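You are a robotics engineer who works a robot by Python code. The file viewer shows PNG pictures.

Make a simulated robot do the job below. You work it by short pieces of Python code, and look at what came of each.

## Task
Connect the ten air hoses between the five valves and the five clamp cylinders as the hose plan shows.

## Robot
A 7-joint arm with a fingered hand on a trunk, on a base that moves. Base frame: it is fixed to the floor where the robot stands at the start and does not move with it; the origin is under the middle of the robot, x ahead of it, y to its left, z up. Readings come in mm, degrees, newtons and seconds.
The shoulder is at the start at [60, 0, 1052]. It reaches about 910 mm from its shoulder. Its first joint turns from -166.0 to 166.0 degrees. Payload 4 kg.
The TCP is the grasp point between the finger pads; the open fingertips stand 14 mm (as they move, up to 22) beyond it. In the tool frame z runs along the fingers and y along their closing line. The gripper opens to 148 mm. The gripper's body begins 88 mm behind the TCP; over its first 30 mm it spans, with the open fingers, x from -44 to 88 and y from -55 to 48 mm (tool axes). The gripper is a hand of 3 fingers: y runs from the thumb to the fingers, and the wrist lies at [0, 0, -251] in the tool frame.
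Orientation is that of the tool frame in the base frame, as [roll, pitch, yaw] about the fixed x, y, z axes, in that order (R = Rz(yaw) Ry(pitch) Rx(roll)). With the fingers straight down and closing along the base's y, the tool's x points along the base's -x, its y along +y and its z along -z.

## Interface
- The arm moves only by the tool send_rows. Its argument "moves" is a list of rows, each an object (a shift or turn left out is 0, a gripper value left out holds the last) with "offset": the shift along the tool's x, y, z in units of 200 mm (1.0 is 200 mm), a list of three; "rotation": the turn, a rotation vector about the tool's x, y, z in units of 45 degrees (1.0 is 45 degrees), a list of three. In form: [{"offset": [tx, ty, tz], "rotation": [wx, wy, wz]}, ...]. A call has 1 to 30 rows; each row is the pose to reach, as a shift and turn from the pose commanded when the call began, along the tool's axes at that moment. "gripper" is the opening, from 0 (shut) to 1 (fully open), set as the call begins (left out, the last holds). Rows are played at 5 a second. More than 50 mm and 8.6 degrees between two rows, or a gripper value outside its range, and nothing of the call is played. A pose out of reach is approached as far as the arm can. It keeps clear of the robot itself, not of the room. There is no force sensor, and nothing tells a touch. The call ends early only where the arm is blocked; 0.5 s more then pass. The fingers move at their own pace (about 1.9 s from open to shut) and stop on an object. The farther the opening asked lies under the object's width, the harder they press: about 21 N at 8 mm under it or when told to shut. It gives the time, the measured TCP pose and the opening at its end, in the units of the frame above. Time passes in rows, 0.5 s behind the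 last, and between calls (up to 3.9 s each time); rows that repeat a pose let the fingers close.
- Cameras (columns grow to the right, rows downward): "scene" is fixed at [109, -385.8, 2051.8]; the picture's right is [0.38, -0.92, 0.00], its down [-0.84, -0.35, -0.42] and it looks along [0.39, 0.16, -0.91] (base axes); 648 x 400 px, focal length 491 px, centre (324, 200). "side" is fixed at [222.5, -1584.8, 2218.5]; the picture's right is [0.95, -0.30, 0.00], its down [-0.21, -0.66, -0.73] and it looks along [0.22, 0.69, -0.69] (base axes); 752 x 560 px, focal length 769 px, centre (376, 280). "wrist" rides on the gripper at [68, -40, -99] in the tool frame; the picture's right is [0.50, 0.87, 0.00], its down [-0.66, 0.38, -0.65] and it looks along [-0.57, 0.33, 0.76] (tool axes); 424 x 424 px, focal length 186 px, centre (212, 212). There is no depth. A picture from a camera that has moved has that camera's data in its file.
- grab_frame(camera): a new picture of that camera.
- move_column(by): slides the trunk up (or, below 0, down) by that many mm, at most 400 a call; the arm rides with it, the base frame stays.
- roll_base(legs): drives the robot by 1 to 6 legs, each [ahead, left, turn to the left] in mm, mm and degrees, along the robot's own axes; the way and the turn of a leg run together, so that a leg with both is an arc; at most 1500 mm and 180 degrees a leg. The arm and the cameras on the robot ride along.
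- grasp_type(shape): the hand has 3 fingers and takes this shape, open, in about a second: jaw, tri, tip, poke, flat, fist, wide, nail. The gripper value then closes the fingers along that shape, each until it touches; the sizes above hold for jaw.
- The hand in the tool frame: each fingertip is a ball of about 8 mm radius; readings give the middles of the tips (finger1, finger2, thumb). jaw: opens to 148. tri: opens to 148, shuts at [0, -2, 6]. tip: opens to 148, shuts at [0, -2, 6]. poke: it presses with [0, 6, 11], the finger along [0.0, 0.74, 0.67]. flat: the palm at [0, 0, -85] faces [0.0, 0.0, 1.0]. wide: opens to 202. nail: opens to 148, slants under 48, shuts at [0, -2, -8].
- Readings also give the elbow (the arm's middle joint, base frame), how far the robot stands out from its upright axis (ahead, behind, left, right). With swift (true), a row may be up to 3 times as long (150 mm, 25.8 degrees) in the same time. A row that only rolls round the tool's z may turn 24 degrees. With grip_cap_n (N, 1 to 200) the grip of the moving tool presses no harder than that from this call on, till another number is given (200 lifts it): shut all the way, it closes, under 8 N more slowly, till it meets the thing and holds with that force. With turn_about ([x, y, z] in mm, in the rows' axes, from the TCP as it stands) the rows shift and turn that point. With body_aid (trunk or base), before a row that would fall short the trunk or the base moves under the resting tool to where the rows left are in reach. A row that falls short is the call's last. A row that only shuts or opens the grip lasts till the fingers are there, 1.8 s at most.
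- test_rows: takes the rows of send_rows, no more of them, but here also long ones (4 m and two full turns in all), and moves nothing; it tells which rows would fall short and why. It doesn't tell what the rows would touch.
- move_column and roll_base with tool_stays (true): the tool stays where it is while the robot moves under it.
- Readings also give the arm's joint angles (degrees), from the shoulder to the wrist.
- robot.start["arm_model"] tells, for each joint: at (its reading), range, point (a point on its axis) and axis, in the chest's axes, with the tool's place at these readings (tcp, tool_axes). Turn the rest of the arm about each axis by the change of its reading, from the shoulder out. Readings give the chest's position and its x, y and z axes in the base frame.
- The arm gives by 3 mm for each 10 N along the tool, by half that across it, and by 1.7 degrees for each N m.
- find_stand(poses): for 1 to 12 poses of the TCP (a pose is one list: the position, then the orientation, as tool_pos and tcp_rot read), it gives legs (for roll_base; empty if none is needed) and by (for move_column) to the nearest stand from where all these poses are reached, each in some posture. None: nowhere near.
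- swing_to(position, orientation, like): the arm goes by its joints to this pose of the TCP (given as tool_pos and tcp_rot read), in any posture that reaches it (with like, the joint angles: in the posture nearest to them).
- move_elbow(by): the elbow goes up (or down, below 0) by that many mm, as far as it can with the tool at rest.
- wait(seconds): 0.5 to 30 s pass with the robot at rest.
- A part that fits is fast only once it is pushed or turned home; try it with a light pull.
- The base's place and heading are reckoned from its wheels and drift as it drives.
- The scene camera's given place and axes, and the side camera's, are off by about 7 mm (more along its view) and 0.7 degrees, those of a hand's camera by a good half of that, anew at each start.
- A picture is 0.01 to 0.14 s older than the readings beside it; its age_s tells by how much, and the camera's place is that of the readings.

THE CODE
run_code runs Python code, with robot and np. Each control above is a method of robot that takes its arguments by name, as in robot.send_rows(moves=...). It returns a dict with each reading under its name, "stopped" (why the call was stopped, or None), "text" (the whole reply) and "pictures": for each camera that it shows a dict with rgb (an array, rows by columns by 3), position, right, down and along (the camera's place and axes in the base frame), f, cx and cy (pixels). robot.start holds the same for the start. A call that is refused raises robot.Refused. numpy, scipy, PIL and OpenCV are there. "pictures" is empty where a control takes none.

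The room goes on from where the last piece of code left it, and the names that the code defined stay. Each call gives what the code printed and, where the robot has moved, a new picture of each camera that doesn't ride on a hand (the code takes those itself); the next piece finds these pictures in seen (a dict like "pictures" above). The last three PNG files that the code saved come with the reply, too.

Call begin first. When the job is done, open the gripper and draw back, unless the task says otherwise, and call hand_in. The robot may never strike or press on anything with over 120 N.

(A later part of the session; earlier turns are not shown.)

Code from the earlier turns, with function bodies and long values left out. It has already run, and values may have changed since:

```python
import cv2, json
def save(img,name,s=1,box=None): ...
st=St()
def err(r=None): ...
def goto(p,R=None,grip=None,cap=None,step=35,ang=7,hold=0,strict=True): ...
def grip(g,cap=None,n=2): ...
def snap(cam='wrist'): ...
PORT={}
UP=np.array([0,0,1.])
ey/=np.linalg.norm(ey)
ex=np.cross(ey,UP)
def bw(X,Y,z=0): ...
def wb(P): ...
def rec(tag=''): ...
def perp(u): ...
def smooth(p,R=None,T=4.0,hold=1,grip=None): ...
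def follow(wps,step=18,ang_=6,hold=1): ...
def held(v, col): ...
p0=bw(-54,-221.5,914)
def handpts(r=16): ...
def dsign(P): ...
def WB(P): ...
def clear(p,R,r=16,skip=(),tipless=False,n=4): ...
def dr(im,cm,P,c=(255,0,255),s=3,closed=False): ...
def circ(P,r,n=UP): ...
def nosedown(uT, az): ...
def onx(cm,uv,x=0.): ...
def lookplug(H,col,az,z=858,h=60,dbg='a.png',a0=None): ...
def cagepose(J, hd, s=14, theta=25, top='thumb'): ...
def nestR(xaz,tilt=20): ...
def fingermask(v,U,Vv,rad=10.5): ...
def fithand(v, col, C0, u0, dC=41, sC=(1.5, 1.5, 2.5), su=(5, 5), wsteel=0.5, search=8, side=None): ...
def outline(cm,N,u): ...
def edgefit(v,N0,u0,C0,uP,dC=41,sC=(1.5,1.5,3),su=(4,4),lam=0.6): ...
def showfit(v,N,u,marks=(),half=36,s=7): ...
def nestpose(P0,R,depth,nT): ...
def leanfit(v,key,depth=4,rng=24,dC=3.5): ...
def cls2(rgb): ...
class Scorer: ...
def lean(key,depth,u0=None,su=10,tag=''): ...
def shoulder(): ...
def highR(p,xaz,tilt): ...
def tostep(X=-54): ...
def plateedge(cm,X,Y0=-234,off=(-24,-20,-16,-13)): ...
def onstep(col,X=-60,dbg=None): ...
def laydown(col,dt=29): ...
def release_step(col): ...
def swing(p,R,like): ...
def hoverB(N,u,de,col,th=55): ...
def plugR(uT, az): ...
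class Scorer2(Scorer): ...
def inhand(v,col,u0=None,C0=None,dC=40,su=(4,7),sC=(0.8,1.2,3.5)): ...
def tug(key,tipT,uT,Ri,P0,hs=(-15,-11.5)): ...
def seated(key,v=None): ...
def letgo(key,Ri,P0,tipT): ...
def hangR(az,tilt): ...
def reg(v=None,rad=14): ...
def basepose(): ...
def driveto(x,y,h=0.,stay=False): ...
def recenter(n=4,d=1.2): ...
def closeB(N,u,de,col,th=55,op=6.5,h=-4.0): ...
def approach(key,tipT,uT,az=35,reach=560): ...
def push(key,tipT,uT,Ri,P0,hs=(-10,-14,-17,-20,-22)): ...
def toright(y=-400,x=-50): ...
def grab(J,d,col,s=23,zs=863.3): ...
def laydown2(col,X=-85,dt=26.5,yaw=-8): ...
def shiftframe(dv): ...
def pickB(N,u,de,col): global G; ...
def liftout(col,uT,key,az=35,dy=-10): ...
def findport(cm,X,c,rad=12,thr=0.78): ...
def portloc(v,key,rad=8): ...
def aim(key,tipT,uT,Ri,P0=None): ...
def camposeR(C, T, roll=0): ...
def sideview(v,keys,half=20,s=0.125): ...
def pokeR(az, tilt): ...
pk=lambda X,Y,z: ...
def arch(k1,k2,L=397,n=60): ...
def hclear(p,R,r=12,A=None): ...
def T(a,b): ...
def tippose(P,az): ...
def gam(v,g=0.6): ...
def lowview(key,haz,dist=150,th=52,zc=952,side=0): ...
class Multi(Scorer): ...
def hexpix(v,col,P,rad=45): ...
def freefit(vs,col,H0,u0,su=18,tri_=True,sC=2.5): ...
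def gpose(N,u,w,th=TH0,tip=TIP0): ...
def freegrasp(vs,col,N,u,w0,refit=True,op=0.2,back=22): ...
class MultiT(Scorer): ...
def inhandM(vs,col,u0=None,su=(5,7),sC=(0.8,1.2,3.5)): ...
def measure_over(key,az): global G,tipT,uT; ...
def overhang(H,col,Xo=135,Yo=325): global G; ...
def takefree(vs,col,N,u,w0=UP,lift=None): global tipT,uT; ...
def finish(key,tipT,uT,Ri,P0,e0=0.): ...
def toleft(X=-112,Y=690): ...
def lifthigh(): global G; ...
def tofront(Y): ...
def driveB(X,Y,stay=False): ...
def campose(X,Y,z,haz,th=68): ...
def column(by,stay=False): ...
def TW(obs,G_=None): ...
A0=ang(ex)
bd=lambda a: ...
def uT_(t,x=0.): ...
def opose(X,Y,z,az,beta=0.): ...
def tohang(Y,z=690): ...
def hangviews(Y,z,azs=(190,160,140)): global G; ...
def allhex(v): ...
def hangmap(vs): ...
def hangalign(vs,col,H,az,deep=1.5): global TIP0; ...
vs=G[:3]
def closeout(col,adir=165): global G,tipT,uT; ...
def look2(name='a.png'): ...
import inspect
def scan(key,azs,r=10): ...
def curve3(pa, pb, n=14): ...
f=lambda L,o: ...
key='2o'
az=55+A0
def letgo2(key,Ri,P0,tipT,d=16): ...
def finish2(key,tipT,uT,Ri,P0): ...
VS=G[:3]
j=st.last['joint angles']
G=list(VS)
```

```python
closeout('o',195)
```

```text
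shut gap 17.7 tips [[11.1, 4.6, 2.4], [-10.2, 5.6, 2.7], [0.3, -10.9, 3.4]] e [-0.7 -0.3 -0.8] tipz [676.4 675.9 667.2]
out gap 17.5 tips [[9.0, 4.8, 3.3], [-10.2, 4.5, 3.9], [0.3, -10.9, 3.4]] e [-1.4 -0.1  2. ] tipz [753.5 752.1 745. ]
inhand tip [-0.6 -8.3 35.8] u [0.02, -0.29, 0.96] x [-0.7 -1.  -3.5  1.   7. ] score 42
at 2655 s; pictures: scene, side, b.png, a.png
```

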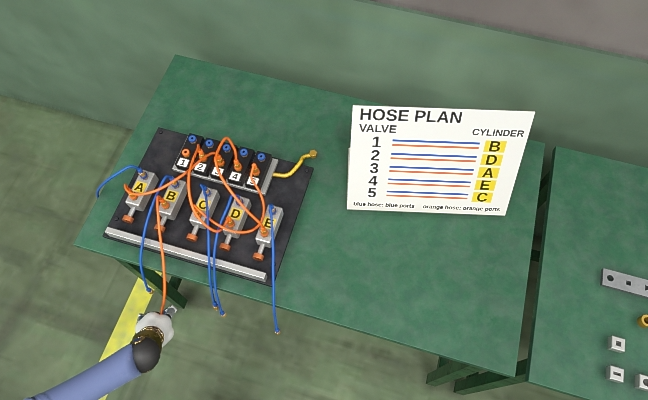

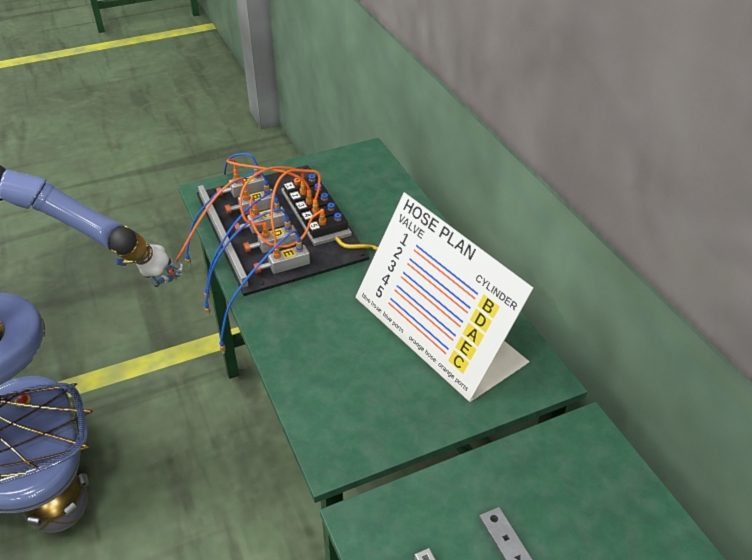

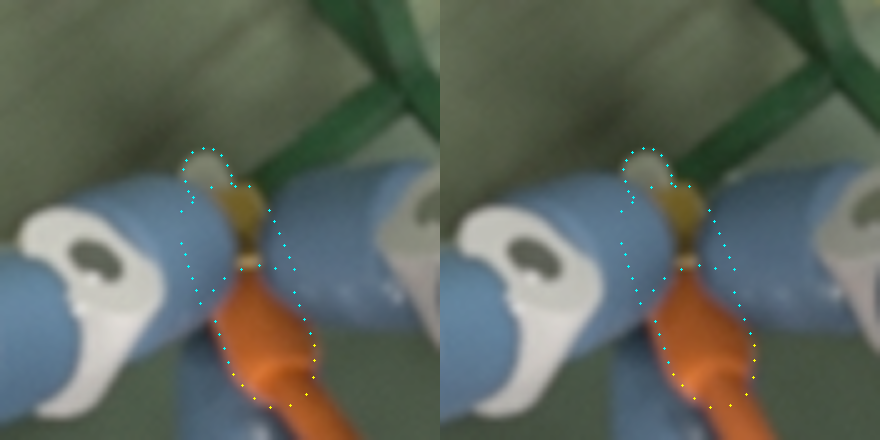

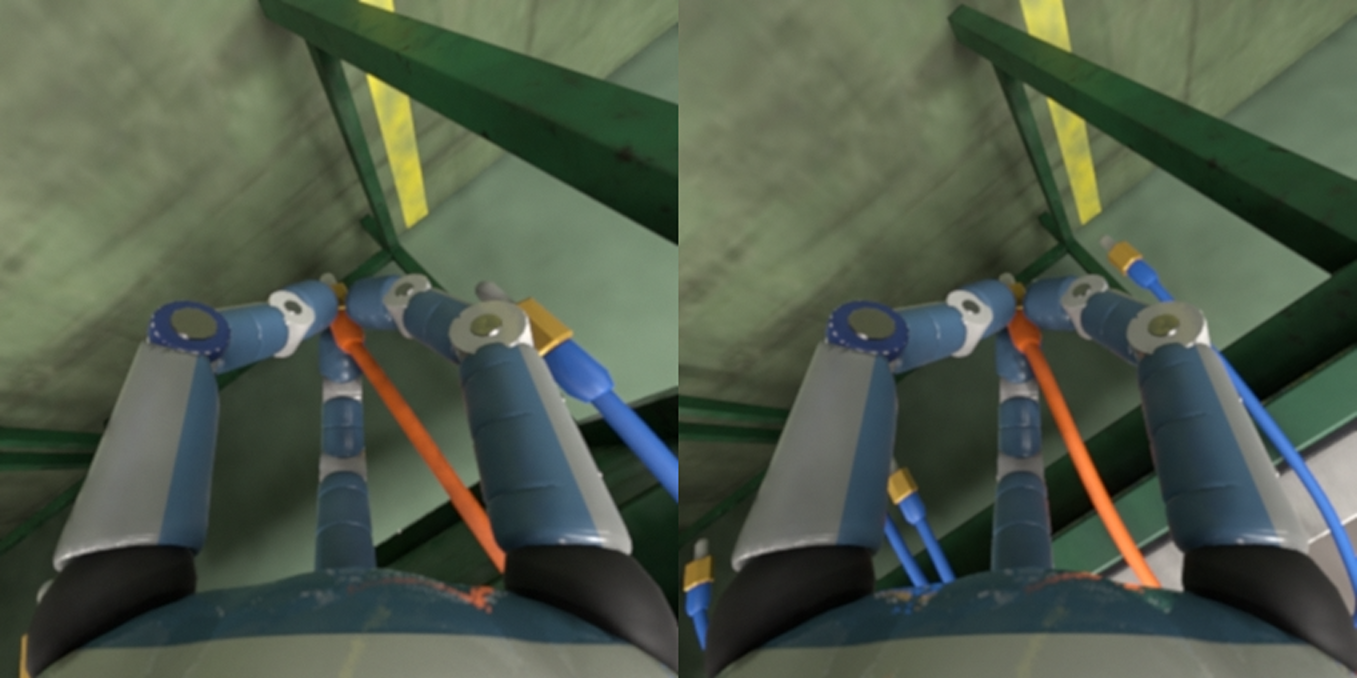

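```python
goto(*opose(-425,55,750,208),step=10,hold=0);column(150)
goto(*opose(-415,70,905,200),step=10,hold=0);column(149);print(wb(st.p),err(),st.last['joint angles'])
driveB(-900,130,stay=True)
follow([opose(-370,140,1075,178),opose(-300,225,1090,145)],step=15,ang_=4,hold=1);v1=snap();print(wb(st.p),err(),st.last['joint angles'])
driveB(-740,190,stay=True)
follow([opose(-200,265,1095,112)],step=15,ang_=4,hold=1);v2=snap();print(wb(st.p),err(),st.last['joint angles'])
save(np.hstack([v1['rgb'],v2['rgb']]),'a.png',1.6)
```

```text
column [-439.0, 151.0] [-23.7, 25.8, -38.9, 97.9, 33.5, 52.0, -58.2] [-426.8   55.8  936.1]
column [-588.0, 2.0] [-28.8, 26.2, -41.9, 97.2, 32.1, 50.4, -46.9] [-419.2   69.3 1092.5]
[-419.2   69.3 1092.5] (array([0., 0., 0.]), array([0., 0., 0.])) [-28.8, 26.2, -41.9, 97.2, 32.1, 50.4, -46.9]
base [-332.0, 111.3, 6.5]
[-301.3  227.5 1126.7] (array([-0.8, -0.3,  2.2]), array([ 0.2, -0.2,  0.2])) [-51.3, 36.3, -53.0, 81.1, 18.4, 63.0, 34.8]
base [-167.4, 199.4, 6.6]
[-199.7  267.8 1131.7] (array([ 0.3, -0.4,  0.3]), array([ 0.2, -0.1, -0.1])) [-62.2, 36.4, -65.7, 88.3, 17.6, 70.3, 65.1]
at 2675 s; pictures: scene, side, a.png
```

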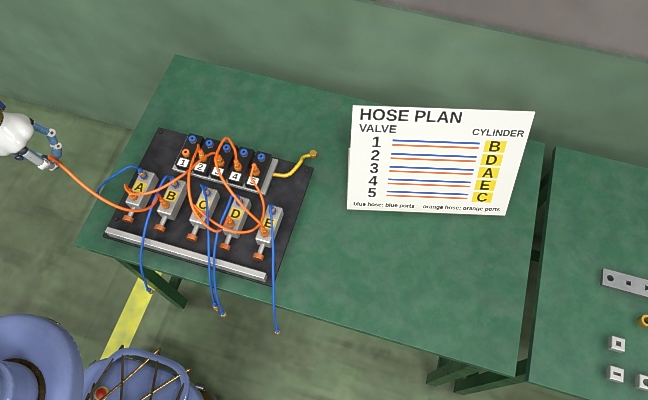

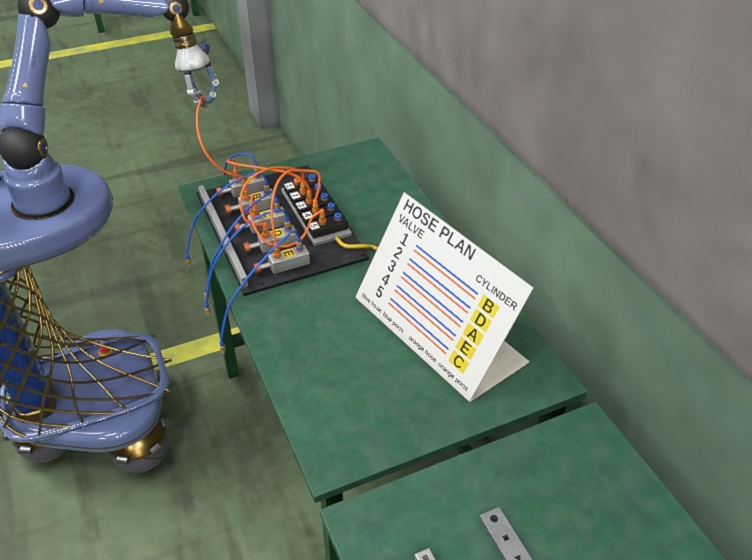

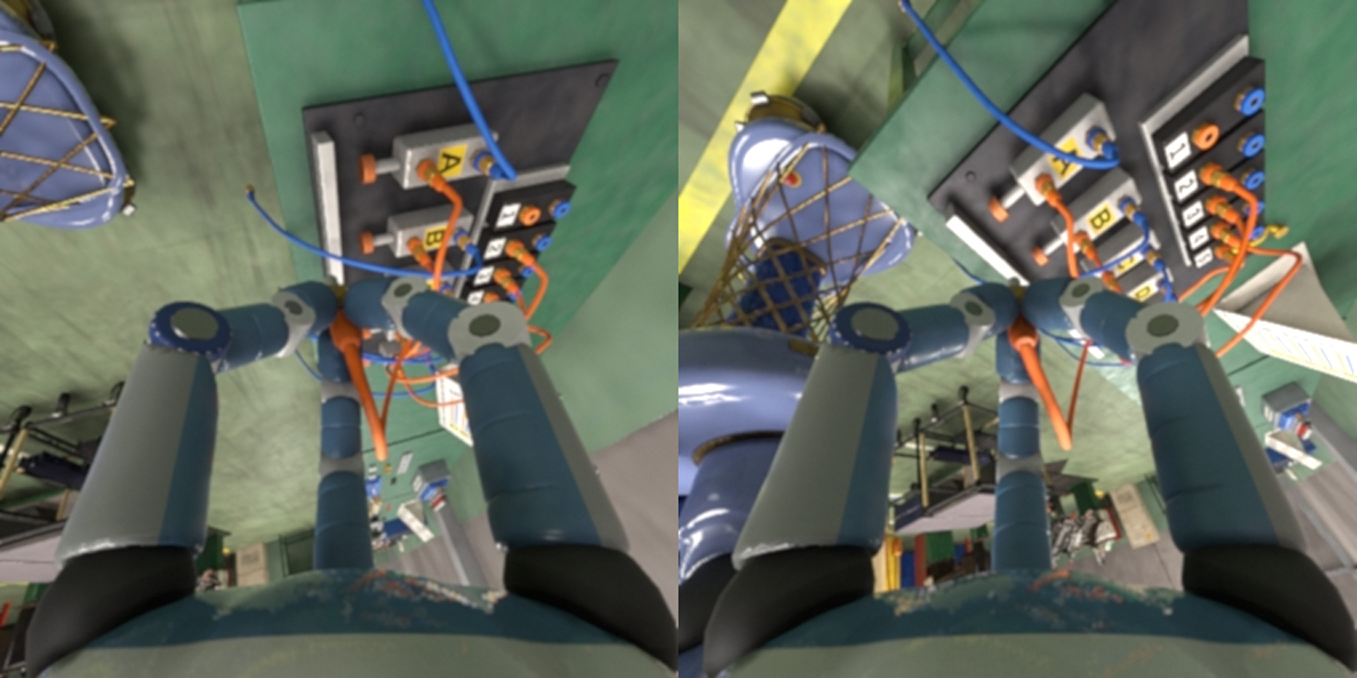

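```python
follow([opose(-170,220,1105,103)],step=12,ang_=4,hold=0)
driveB(-590,150,stay=True)
r=robot.move_elbow(by=80);st.last=r;print(r['joint angles'],r['stopped'],err())
follow([opose(-100,185,1100,82),opose(-40,145,1060,65)],step=12,ang_=4,hold=1);v1=snap();print(wb(st.p),err(),st.last['joint angles'])
save(v1['rgb'],'a.png',2)
```

```text
base [-25.5, 173.3, 6.2]
[-78.8, 11.7, -61.8, 108.5, -7.2, 68.2, 96.3] None (array([ 0.1, -0. ,  0.1]), array([0., 0., 0.]))
[ -37.7  146.7 1096.7] (array([1.5, 1.3, 2.5]), array([ 0.2, -0.2,  0.2])) [-38.8, 45.0, -55.1, 74.6, 19.9, 82.3, 101.7]
at 2685 s; pictures: scene, side, a.png
```

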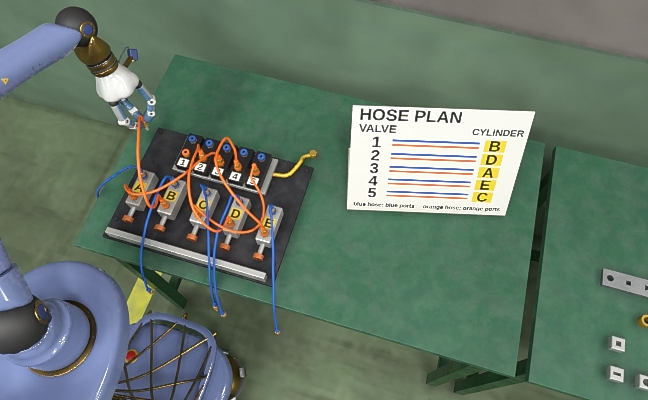

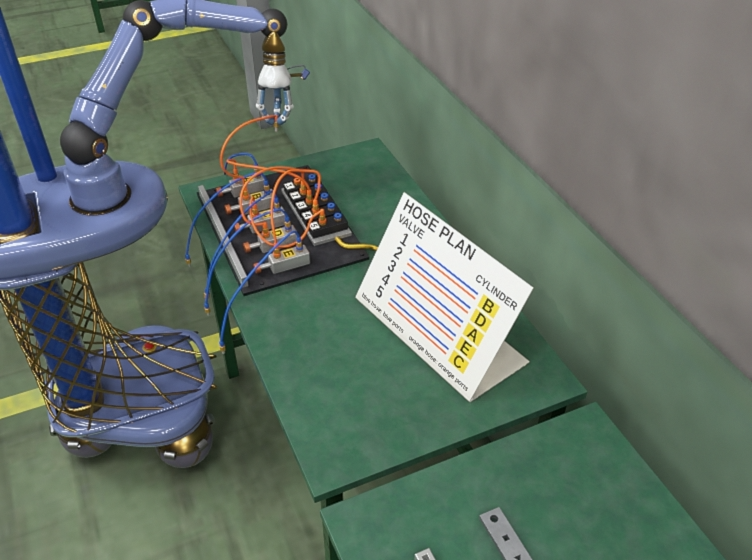

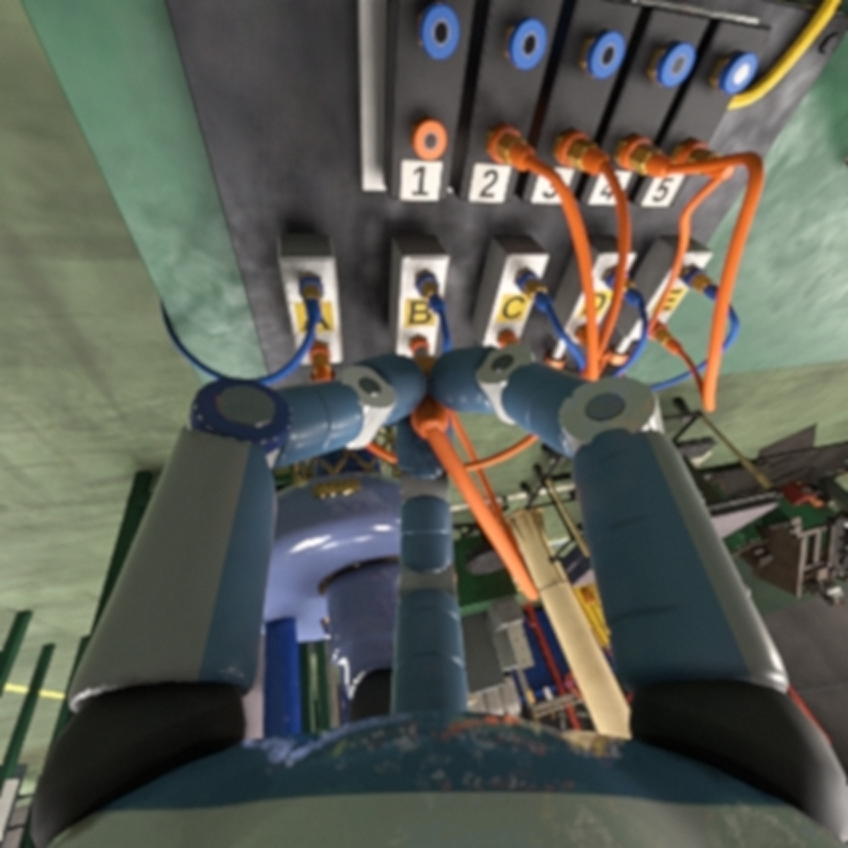

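```python
G=[];rec('now')
follow([opose(-8,115,990,58)],step=10,ang_=4,hold=1);recenter();reg(rad=24);rec('low')
save(np.hstack([cv2.resize(gam(g,0.7)['rgb'][150:250,165:265],None,fx=6,fy=6,interpolation=cv2.INTER_CUBIC) for g in G]),'b.png',1);save(G[-1]['rgb'],'a.png',2)
```

```text
now gap 16.9 tips [[8.7, 4.5, 3.5], [-10.2, 4.5, 3.9], [0.0, -10.0, 3.2]] e [1.5 1.3 2.5] tipz [1097.  1096.9 1093.3]
recenter [0.9 0.1 1.9] [-0.17, 0.1, -0.11]
reg n 6 [ 4.3 -2.   0.6] [0.02, -0.02, -0.1] T -0.91 [-11.1  27.8   0. ]
low gap 16.9 tips [[8.7, 4.5, 3.5], [-10.2, 4.5, 3.9], [0.0, -10.0, 3.2]] e [ 0. -0. -0.] tipz [1036.  1036.  1032.2]
at 2690 s; pictures: scene, side, b.png, a.png
```

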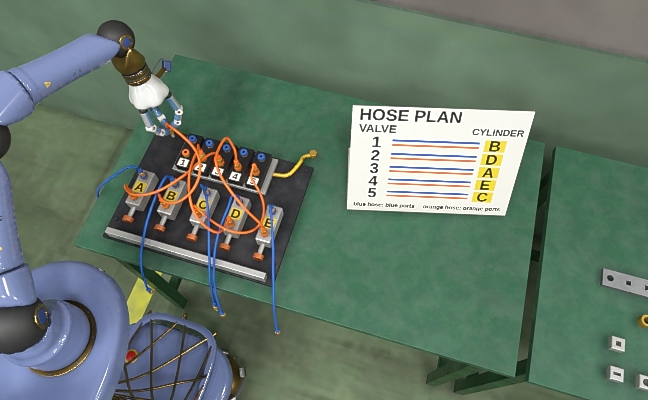

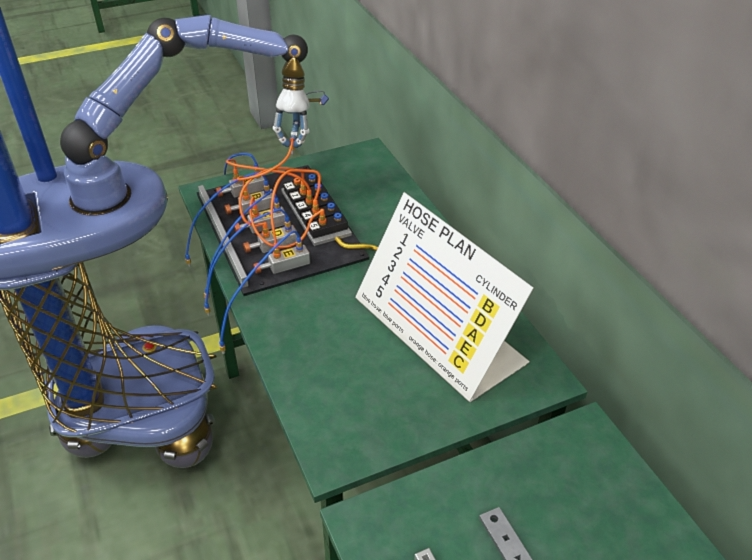

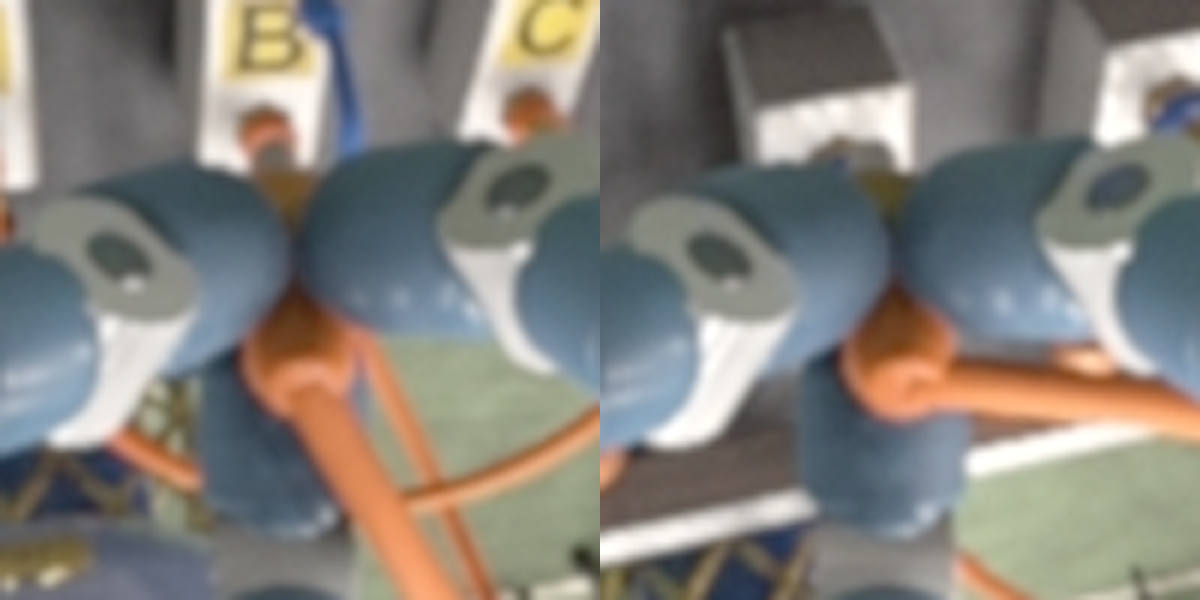

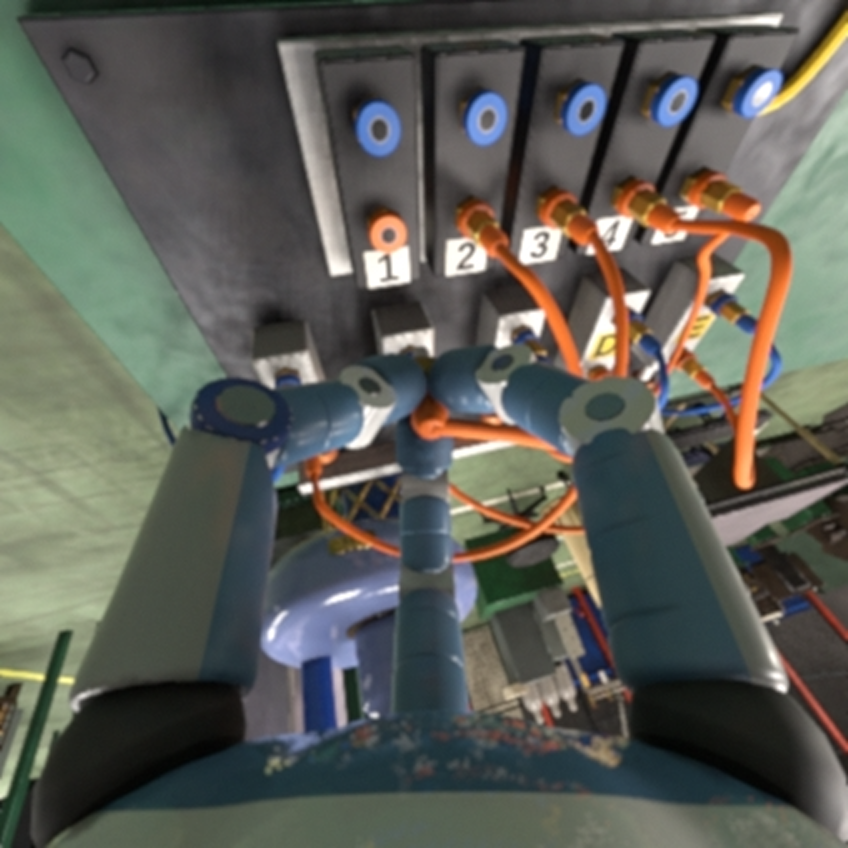

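```python
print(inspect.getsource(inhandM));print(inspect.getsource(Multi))
key='1o';az=55+A0
p0=PORT[key]+UP*45;vs=[]
for dv in (ex*0,ex*18+ey*4,ex*14-ey*10-UP*8,ex*30+ey*10-UP*5):
    goto(*tippose(p0+dv,az),step=8,hold=2);vs.append(snap())
save(np.hstack([cv2.resize(gam(g,0.7)['rgb'][160:230,185:245],None,fx=6,fy=6,interpolation=cv2.INTER_CUBIC) for g in vs]),'b.png',1)
```

```text
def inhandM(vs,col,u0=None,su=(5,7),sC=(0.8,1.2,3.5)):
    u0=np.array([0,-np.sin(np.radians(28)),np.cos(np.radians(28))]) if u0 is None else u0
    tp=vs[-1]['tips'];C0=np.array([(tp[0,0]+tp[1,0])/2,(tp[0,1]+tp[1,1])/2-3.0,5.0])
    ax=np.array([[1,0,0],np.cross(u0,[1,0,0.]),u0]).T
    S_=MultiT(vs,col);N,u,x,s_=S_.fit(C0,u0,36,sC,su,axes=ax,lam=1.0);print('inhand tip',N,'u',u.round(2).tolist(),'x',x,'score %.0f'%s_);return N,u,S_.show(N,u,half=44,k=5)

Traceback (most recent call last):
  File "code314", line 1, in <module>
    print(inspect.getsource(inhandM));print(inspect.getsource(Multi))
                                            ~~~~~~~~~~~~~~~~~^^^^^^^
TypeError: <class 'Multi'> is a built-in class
at 2690 s; pictures: none, as the robot has not moved
```

```python
key='1o';az=55+A0
p0=PORT[key]+UP*45;vs=[]
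for dv in (ex*0,ex*18+ey*4,ex*14-ey*8-UP*8,ex*30+ey*10-UP*5):
    goto(*tippose(p0+dv,az),step=8,hold=2);vs.append(snap())
save(np.hstack([cv2.resize(gam(g,0.7)['rgb'][160:230,185:245],None,fx=6,fy=6,interpolation=cv2.INTER_CUBIC) for g in vs]),'b.png',1)
ims=[]
for u0 in (np.array([-0.1,-0.1,0.99]),np.array([-0.25,0.05,0.967])):
    t2,u2,im=inhandM([gam(g,0.8) for g in vs],'o',u0=u0/np.linalg.norm(u0),su=(8,8),sC=(1.5,1.5,4));ims.append(im)
save(np.vstack(ims),'c.png',1)
```

```text
inhand tip [-1.5 -1.7 37.2] u [0.01, -0.07, 1.0] x [-1.3 -1.1 -3.7  6.   1.7] score 48
inhand tip [-23.8  12.   22.2] u [-0.61, 0.29, 0.74] x [ -3.7   0.7  -9.8 -24.7  15.1] score 65
at 2695 s; pictures: scene, side, b.png, c.png
```

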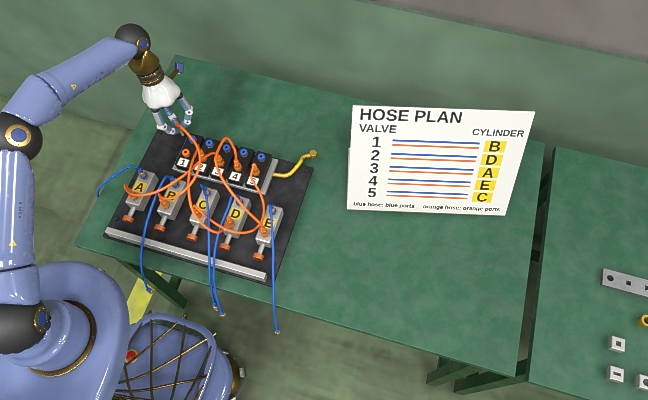

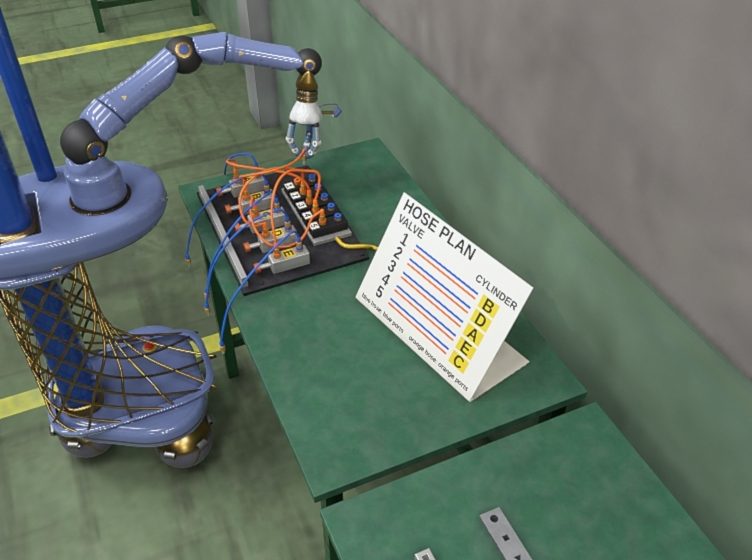

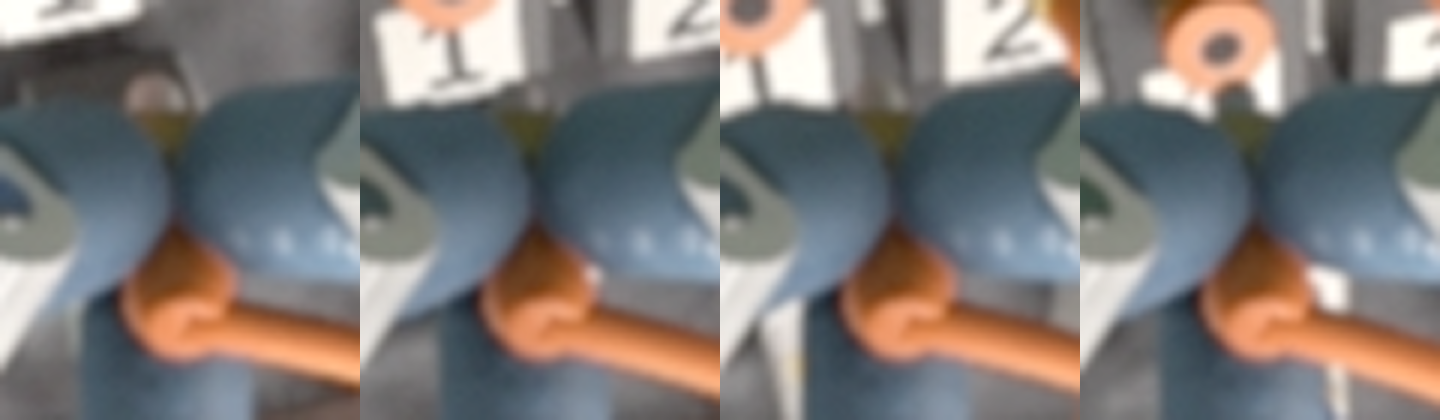

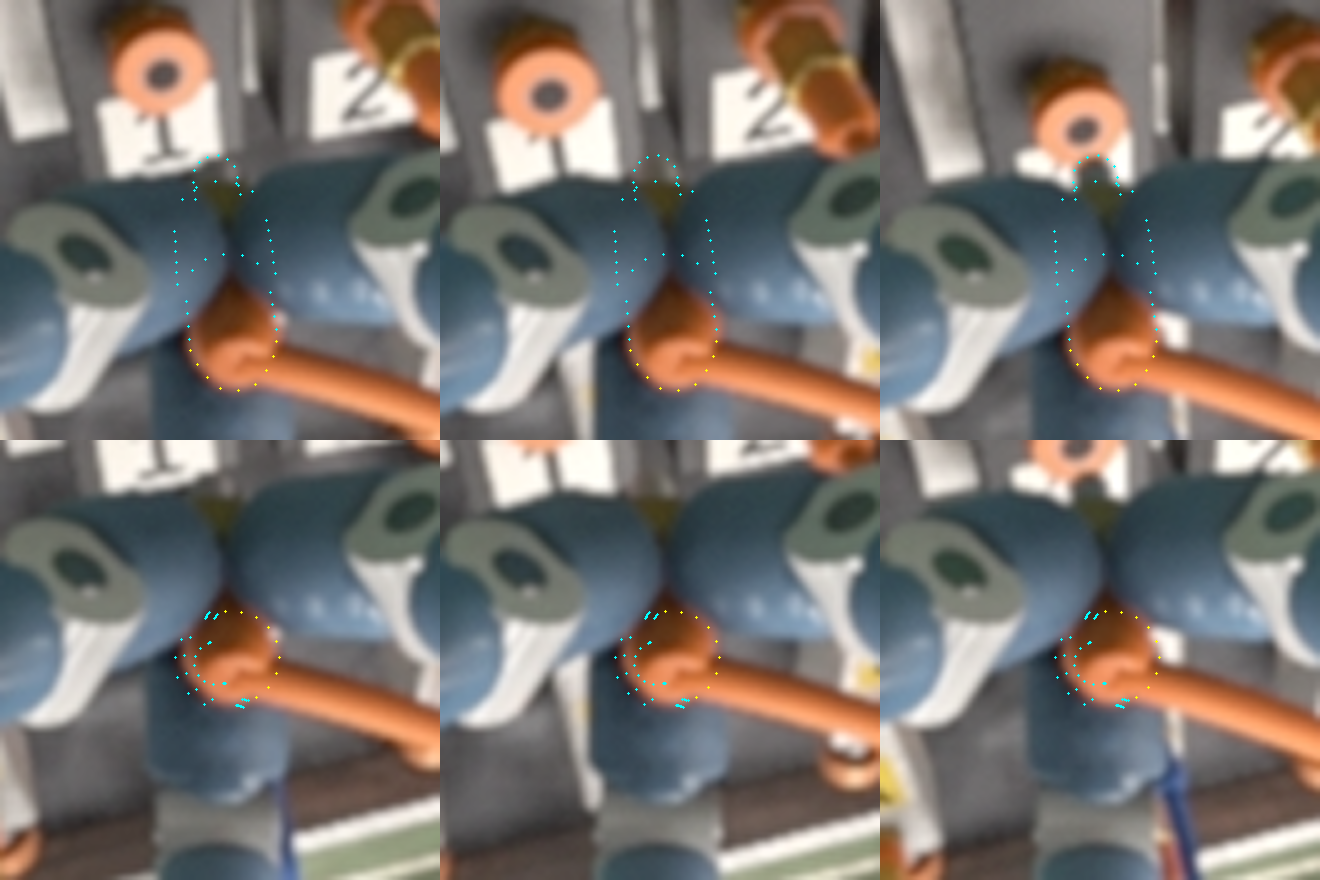

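```python
tipT=np.array([-1.5,-1.7,37.2]);uT=np.array([0.01,-0.07,1.0]);uT/=np.linalg.norm(uT)
R=plugR(uT,az);print(clear(PORT[key]-UP*17-R@tipT,R,10))
goto(*tippose(PORT[key]+UP*24,az),step=6,ang_=3,hold=1)
t2,u2,im=measure_over(key,az);print(tipT,uT,t2,u2);save(im,'b.png');save(G[-1]['rgb'],'a.png',2)
```

```text
[('p1o', 4.4), ('plug2o', 9.5), ('valves', 18.7), ('p1b', 23.3)]
Traceback (most recent call last):
  File "code316", line 3, in <module>
    goto(*tippose(PORT[key]+UP*24,az),step=6,ang_=3,hold=1)
    ~~~~^^^^^^^^^^^^^^^^^^^^^^^^^^^^^^^^^^^^^^^^^^^^^^^^^^^
TypeError: goto() got an unexpected keyword argument 'ang_'. Did you mean 'ang'?
at 2695 s; pictures: none, as the robot has not moved
```

```python
follow([tippose(PORT[key]+UP*24,az)],step=6,ang_=3,hold=1)
t2,u2,im=measure_over(key,az);print(tipT,uT,t2,u2);save(im,'b.png');save(G[-1]['rgb'],'a.png',2)
```

```text
mean err [ 0.6  1.5 -0.3]
inhand tip [-1.3 -1.6 36.9] u [0.0, -0.07, 1.0] x [-0.6 -0.9 -4.  -0.4 -0. ] score 70
[-1.5 -1.7 37.2] [ 0.  -0.1  1. ] [-1.3 -1.6 36.9] [ 0.  -0.1  1. ]
at 2701 s; pictures: scene, side, b.png, a.png
```

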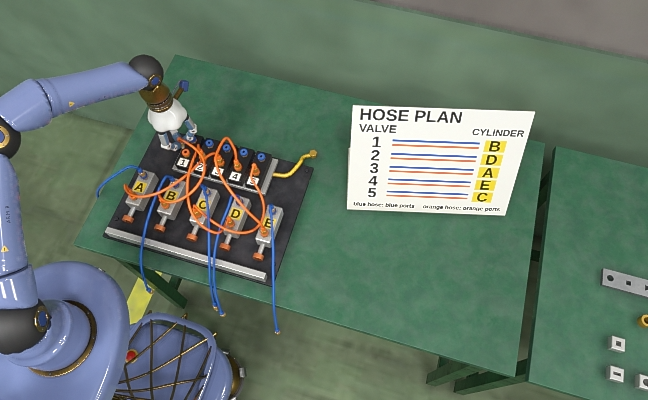

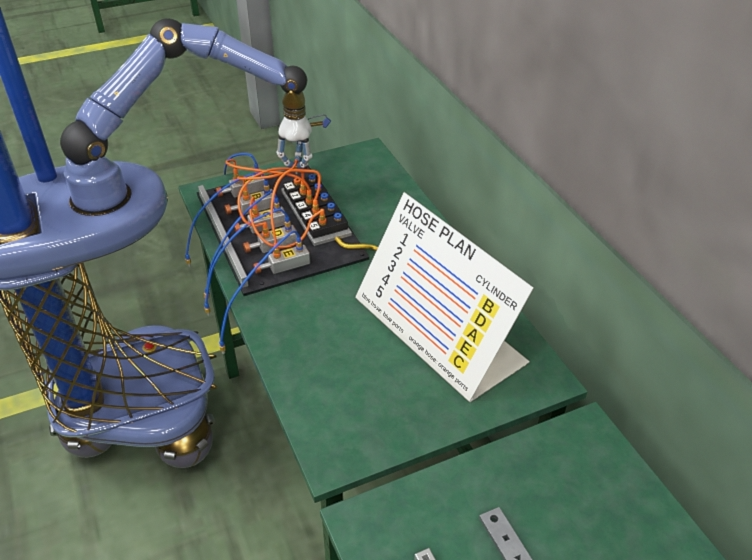

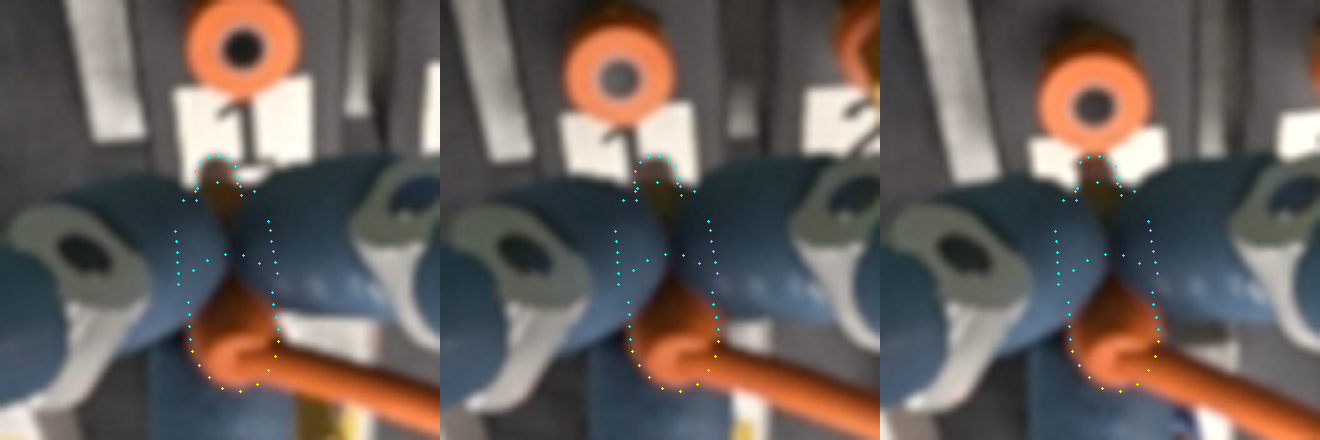

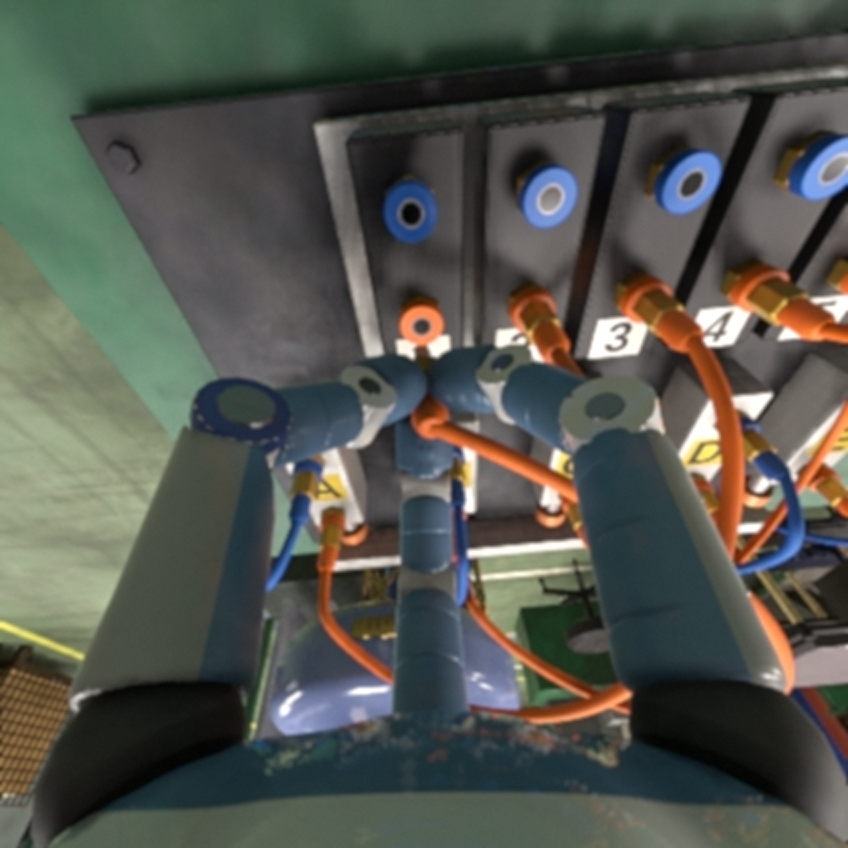

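```python
tipT,uT=t2,u2;Ri=plugR(uT,az);P0,ims=aim(key,tipT,uT,Ri);save(np.hstack(ims),'b.png');print(err())
```

```text
+3 gap 16.3 tips [[8.7, 4.5, 3.5], [-10.2, 4.5, 3.9], [0.0, -10.0, 3.2]] e [-0.1  1.4  0.7] tipz [953.1 952.7 952.5]
port [ 1.   0.5 -1.8] [ 0.6 -0.  -0.4] 4
-2 gap 16.3 tips [[8.7, 4.5, 3.5], [-10.2, 4.5, 3.9], [0.0, -10.0, 3.2]] e [ 0.9  0.9 -0.1] tipz [946.7 946.3 946.1]
-6 gap 16.3 tips [[8.7, 4.5, 3.5], [-10.2, 4.5, 3.9], [0.0, -10.0, 3.2]] e [0.7 1.  1.3] tipz [944.1 943.7 943.5]
(array([0.7, 1. , 1.3]), array([ 0.2, -0.3,  0.3]))
at 2706 s; pictures: scene, side, b.png
```

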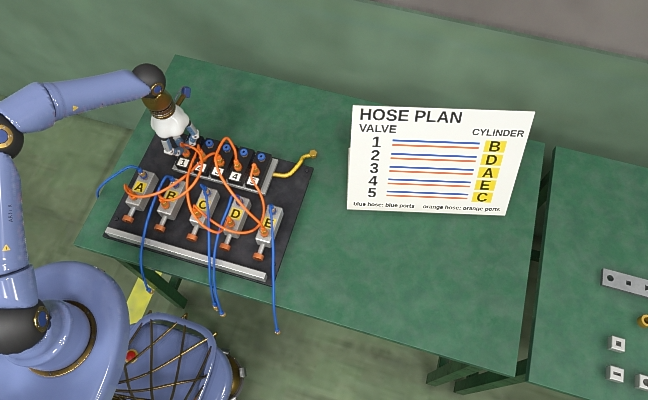

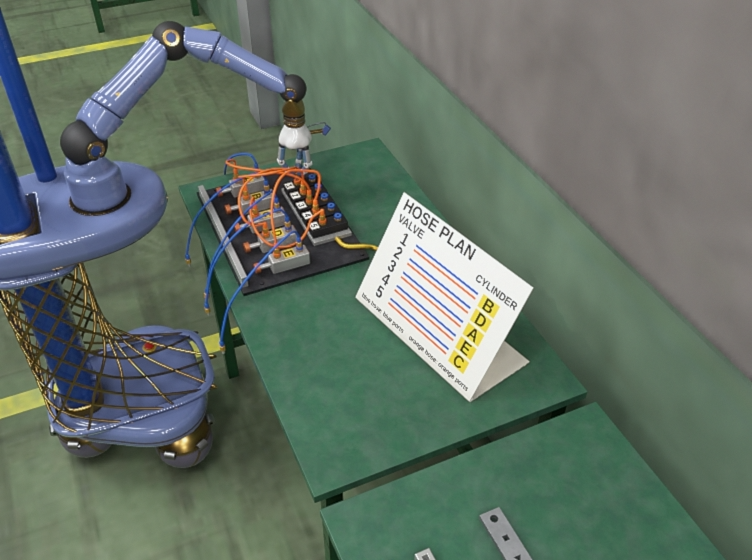

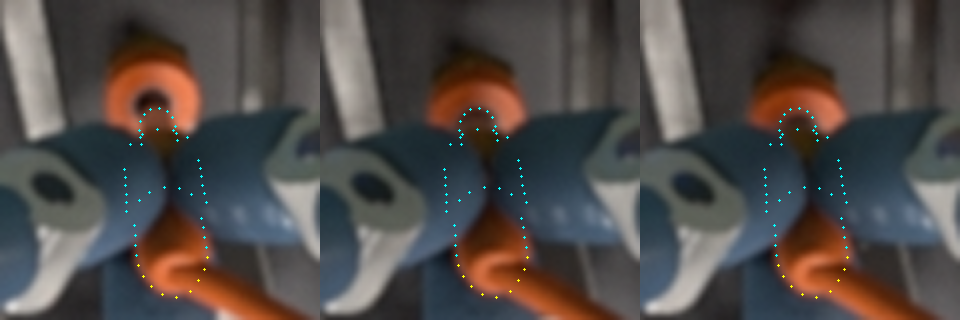

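```python
ims,D=push(key,tipT,uT,Ri,P0,hs=(-10,-14,-17,-20,-22,-24,-26,-28))
save(np.hstack([cv2.resize(i,(180,180)) for i in ims]),'a.png',1.0)
```

```text
high force
cmd,lag,depth [(-10, np.float64(1.4), np.float64(8.6)), (-14, np.float64(3.9), np.float64(10.1)), (-17, np.float64(5.7), np.float64(11.3)), (-20, np.float64(5.6), np.float64(14.4)), (-22, np.float64(7.4), np.float64(14.6)), (-24, np.float64(9.2), np.float64(14.8))] gap 16.8
at 2710 s; pictures: scene, side, a.png
```

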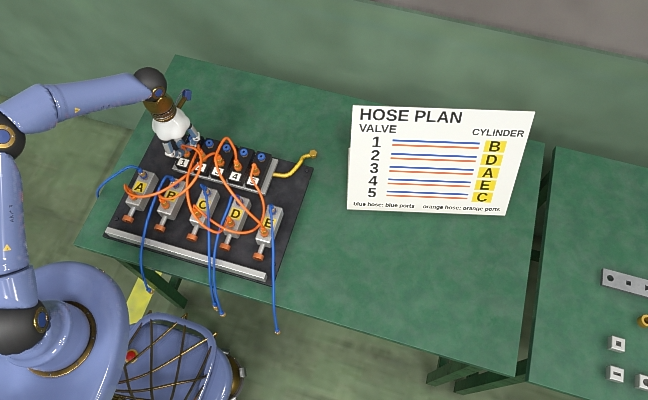

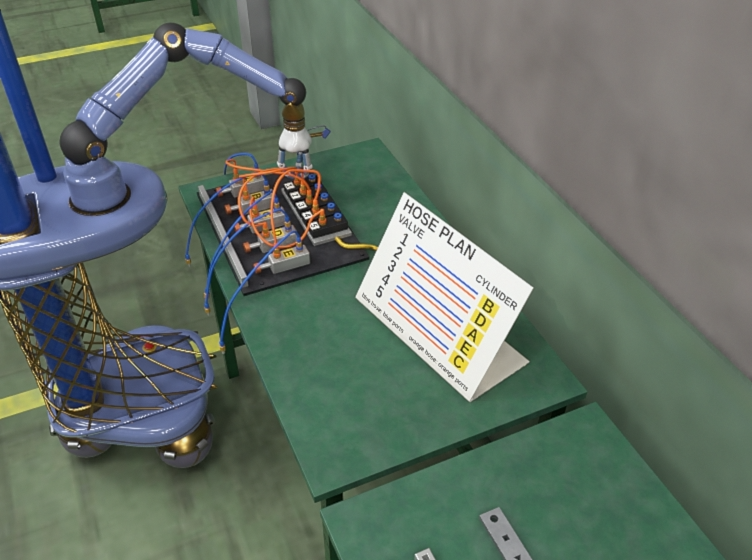

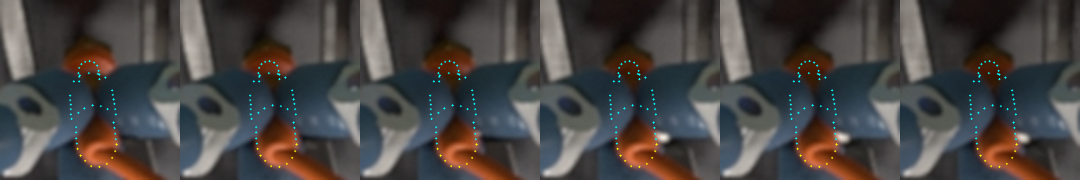

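```python
ims2=tug(key,tipT,uT,Ri,P0,hs=(-17,-13,-11))
save(np.hstack(ims2),'a.png',1.0)
```

```text
-17 gap 16.7 tips [[8.7, 4.5, 3.5], [-10.2, 4.5, 3.9], [0.0, -8.7, 2.9]] e [0.4 0.7 2.8] tipz [934.6 934.2 934.3]
-13 gap 16.4 tips [[8.7, 4.5, 3.5], [-10.2, 4.5, 3.9], [0.4, -10.4, 2.8]] e [ 1.4  0.9 -1.5] tipz [934.3 933.9 934. ]
-11 gap 16.5 tips [[8.7, 4.5, 3.5], [-10.2, 4.5, 3.9], [0.4, -10.4, 2.8]] e [ 1.7  0.6 -3. ] tipz [934.8 934.4 934.5]
at 2713 s; pictures: scene, side, a.png
```

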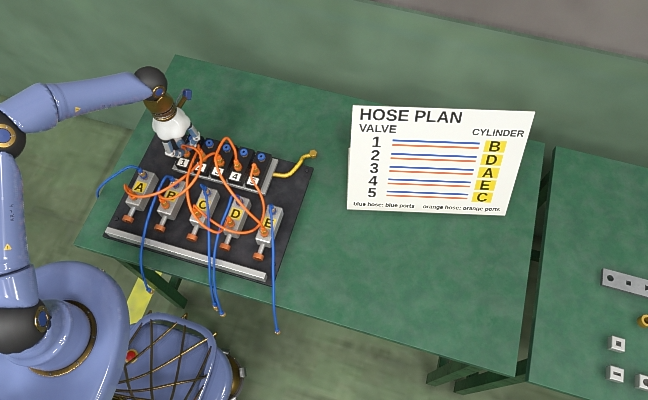

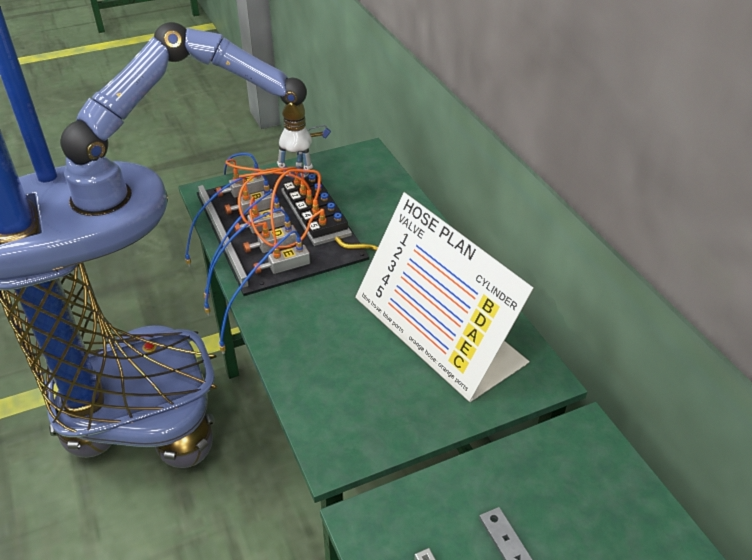

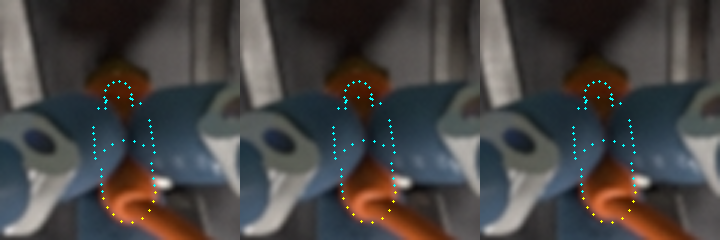

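```python
im=letgo2(key,Ri,P0,tipT,14.5);save(im,'b.png')
grip(0.25,n=2);goto(st.p+UP*45+ey*12+ex*6,Ri,step=10,hold=1);v1=snap();save(v1['rgb'],'a.png',2);print(wb(st.p),st.last['joint angles'])
```

```text
seated depth 14.0 score 42 3
[  16.9  123.6 1028.6] [-26.5, 49.6, -47.7, 73.6, 32.5, 72.8, 103.1]
at 2720 s; pictures: scene, side, c.png, b.png, a.png
```

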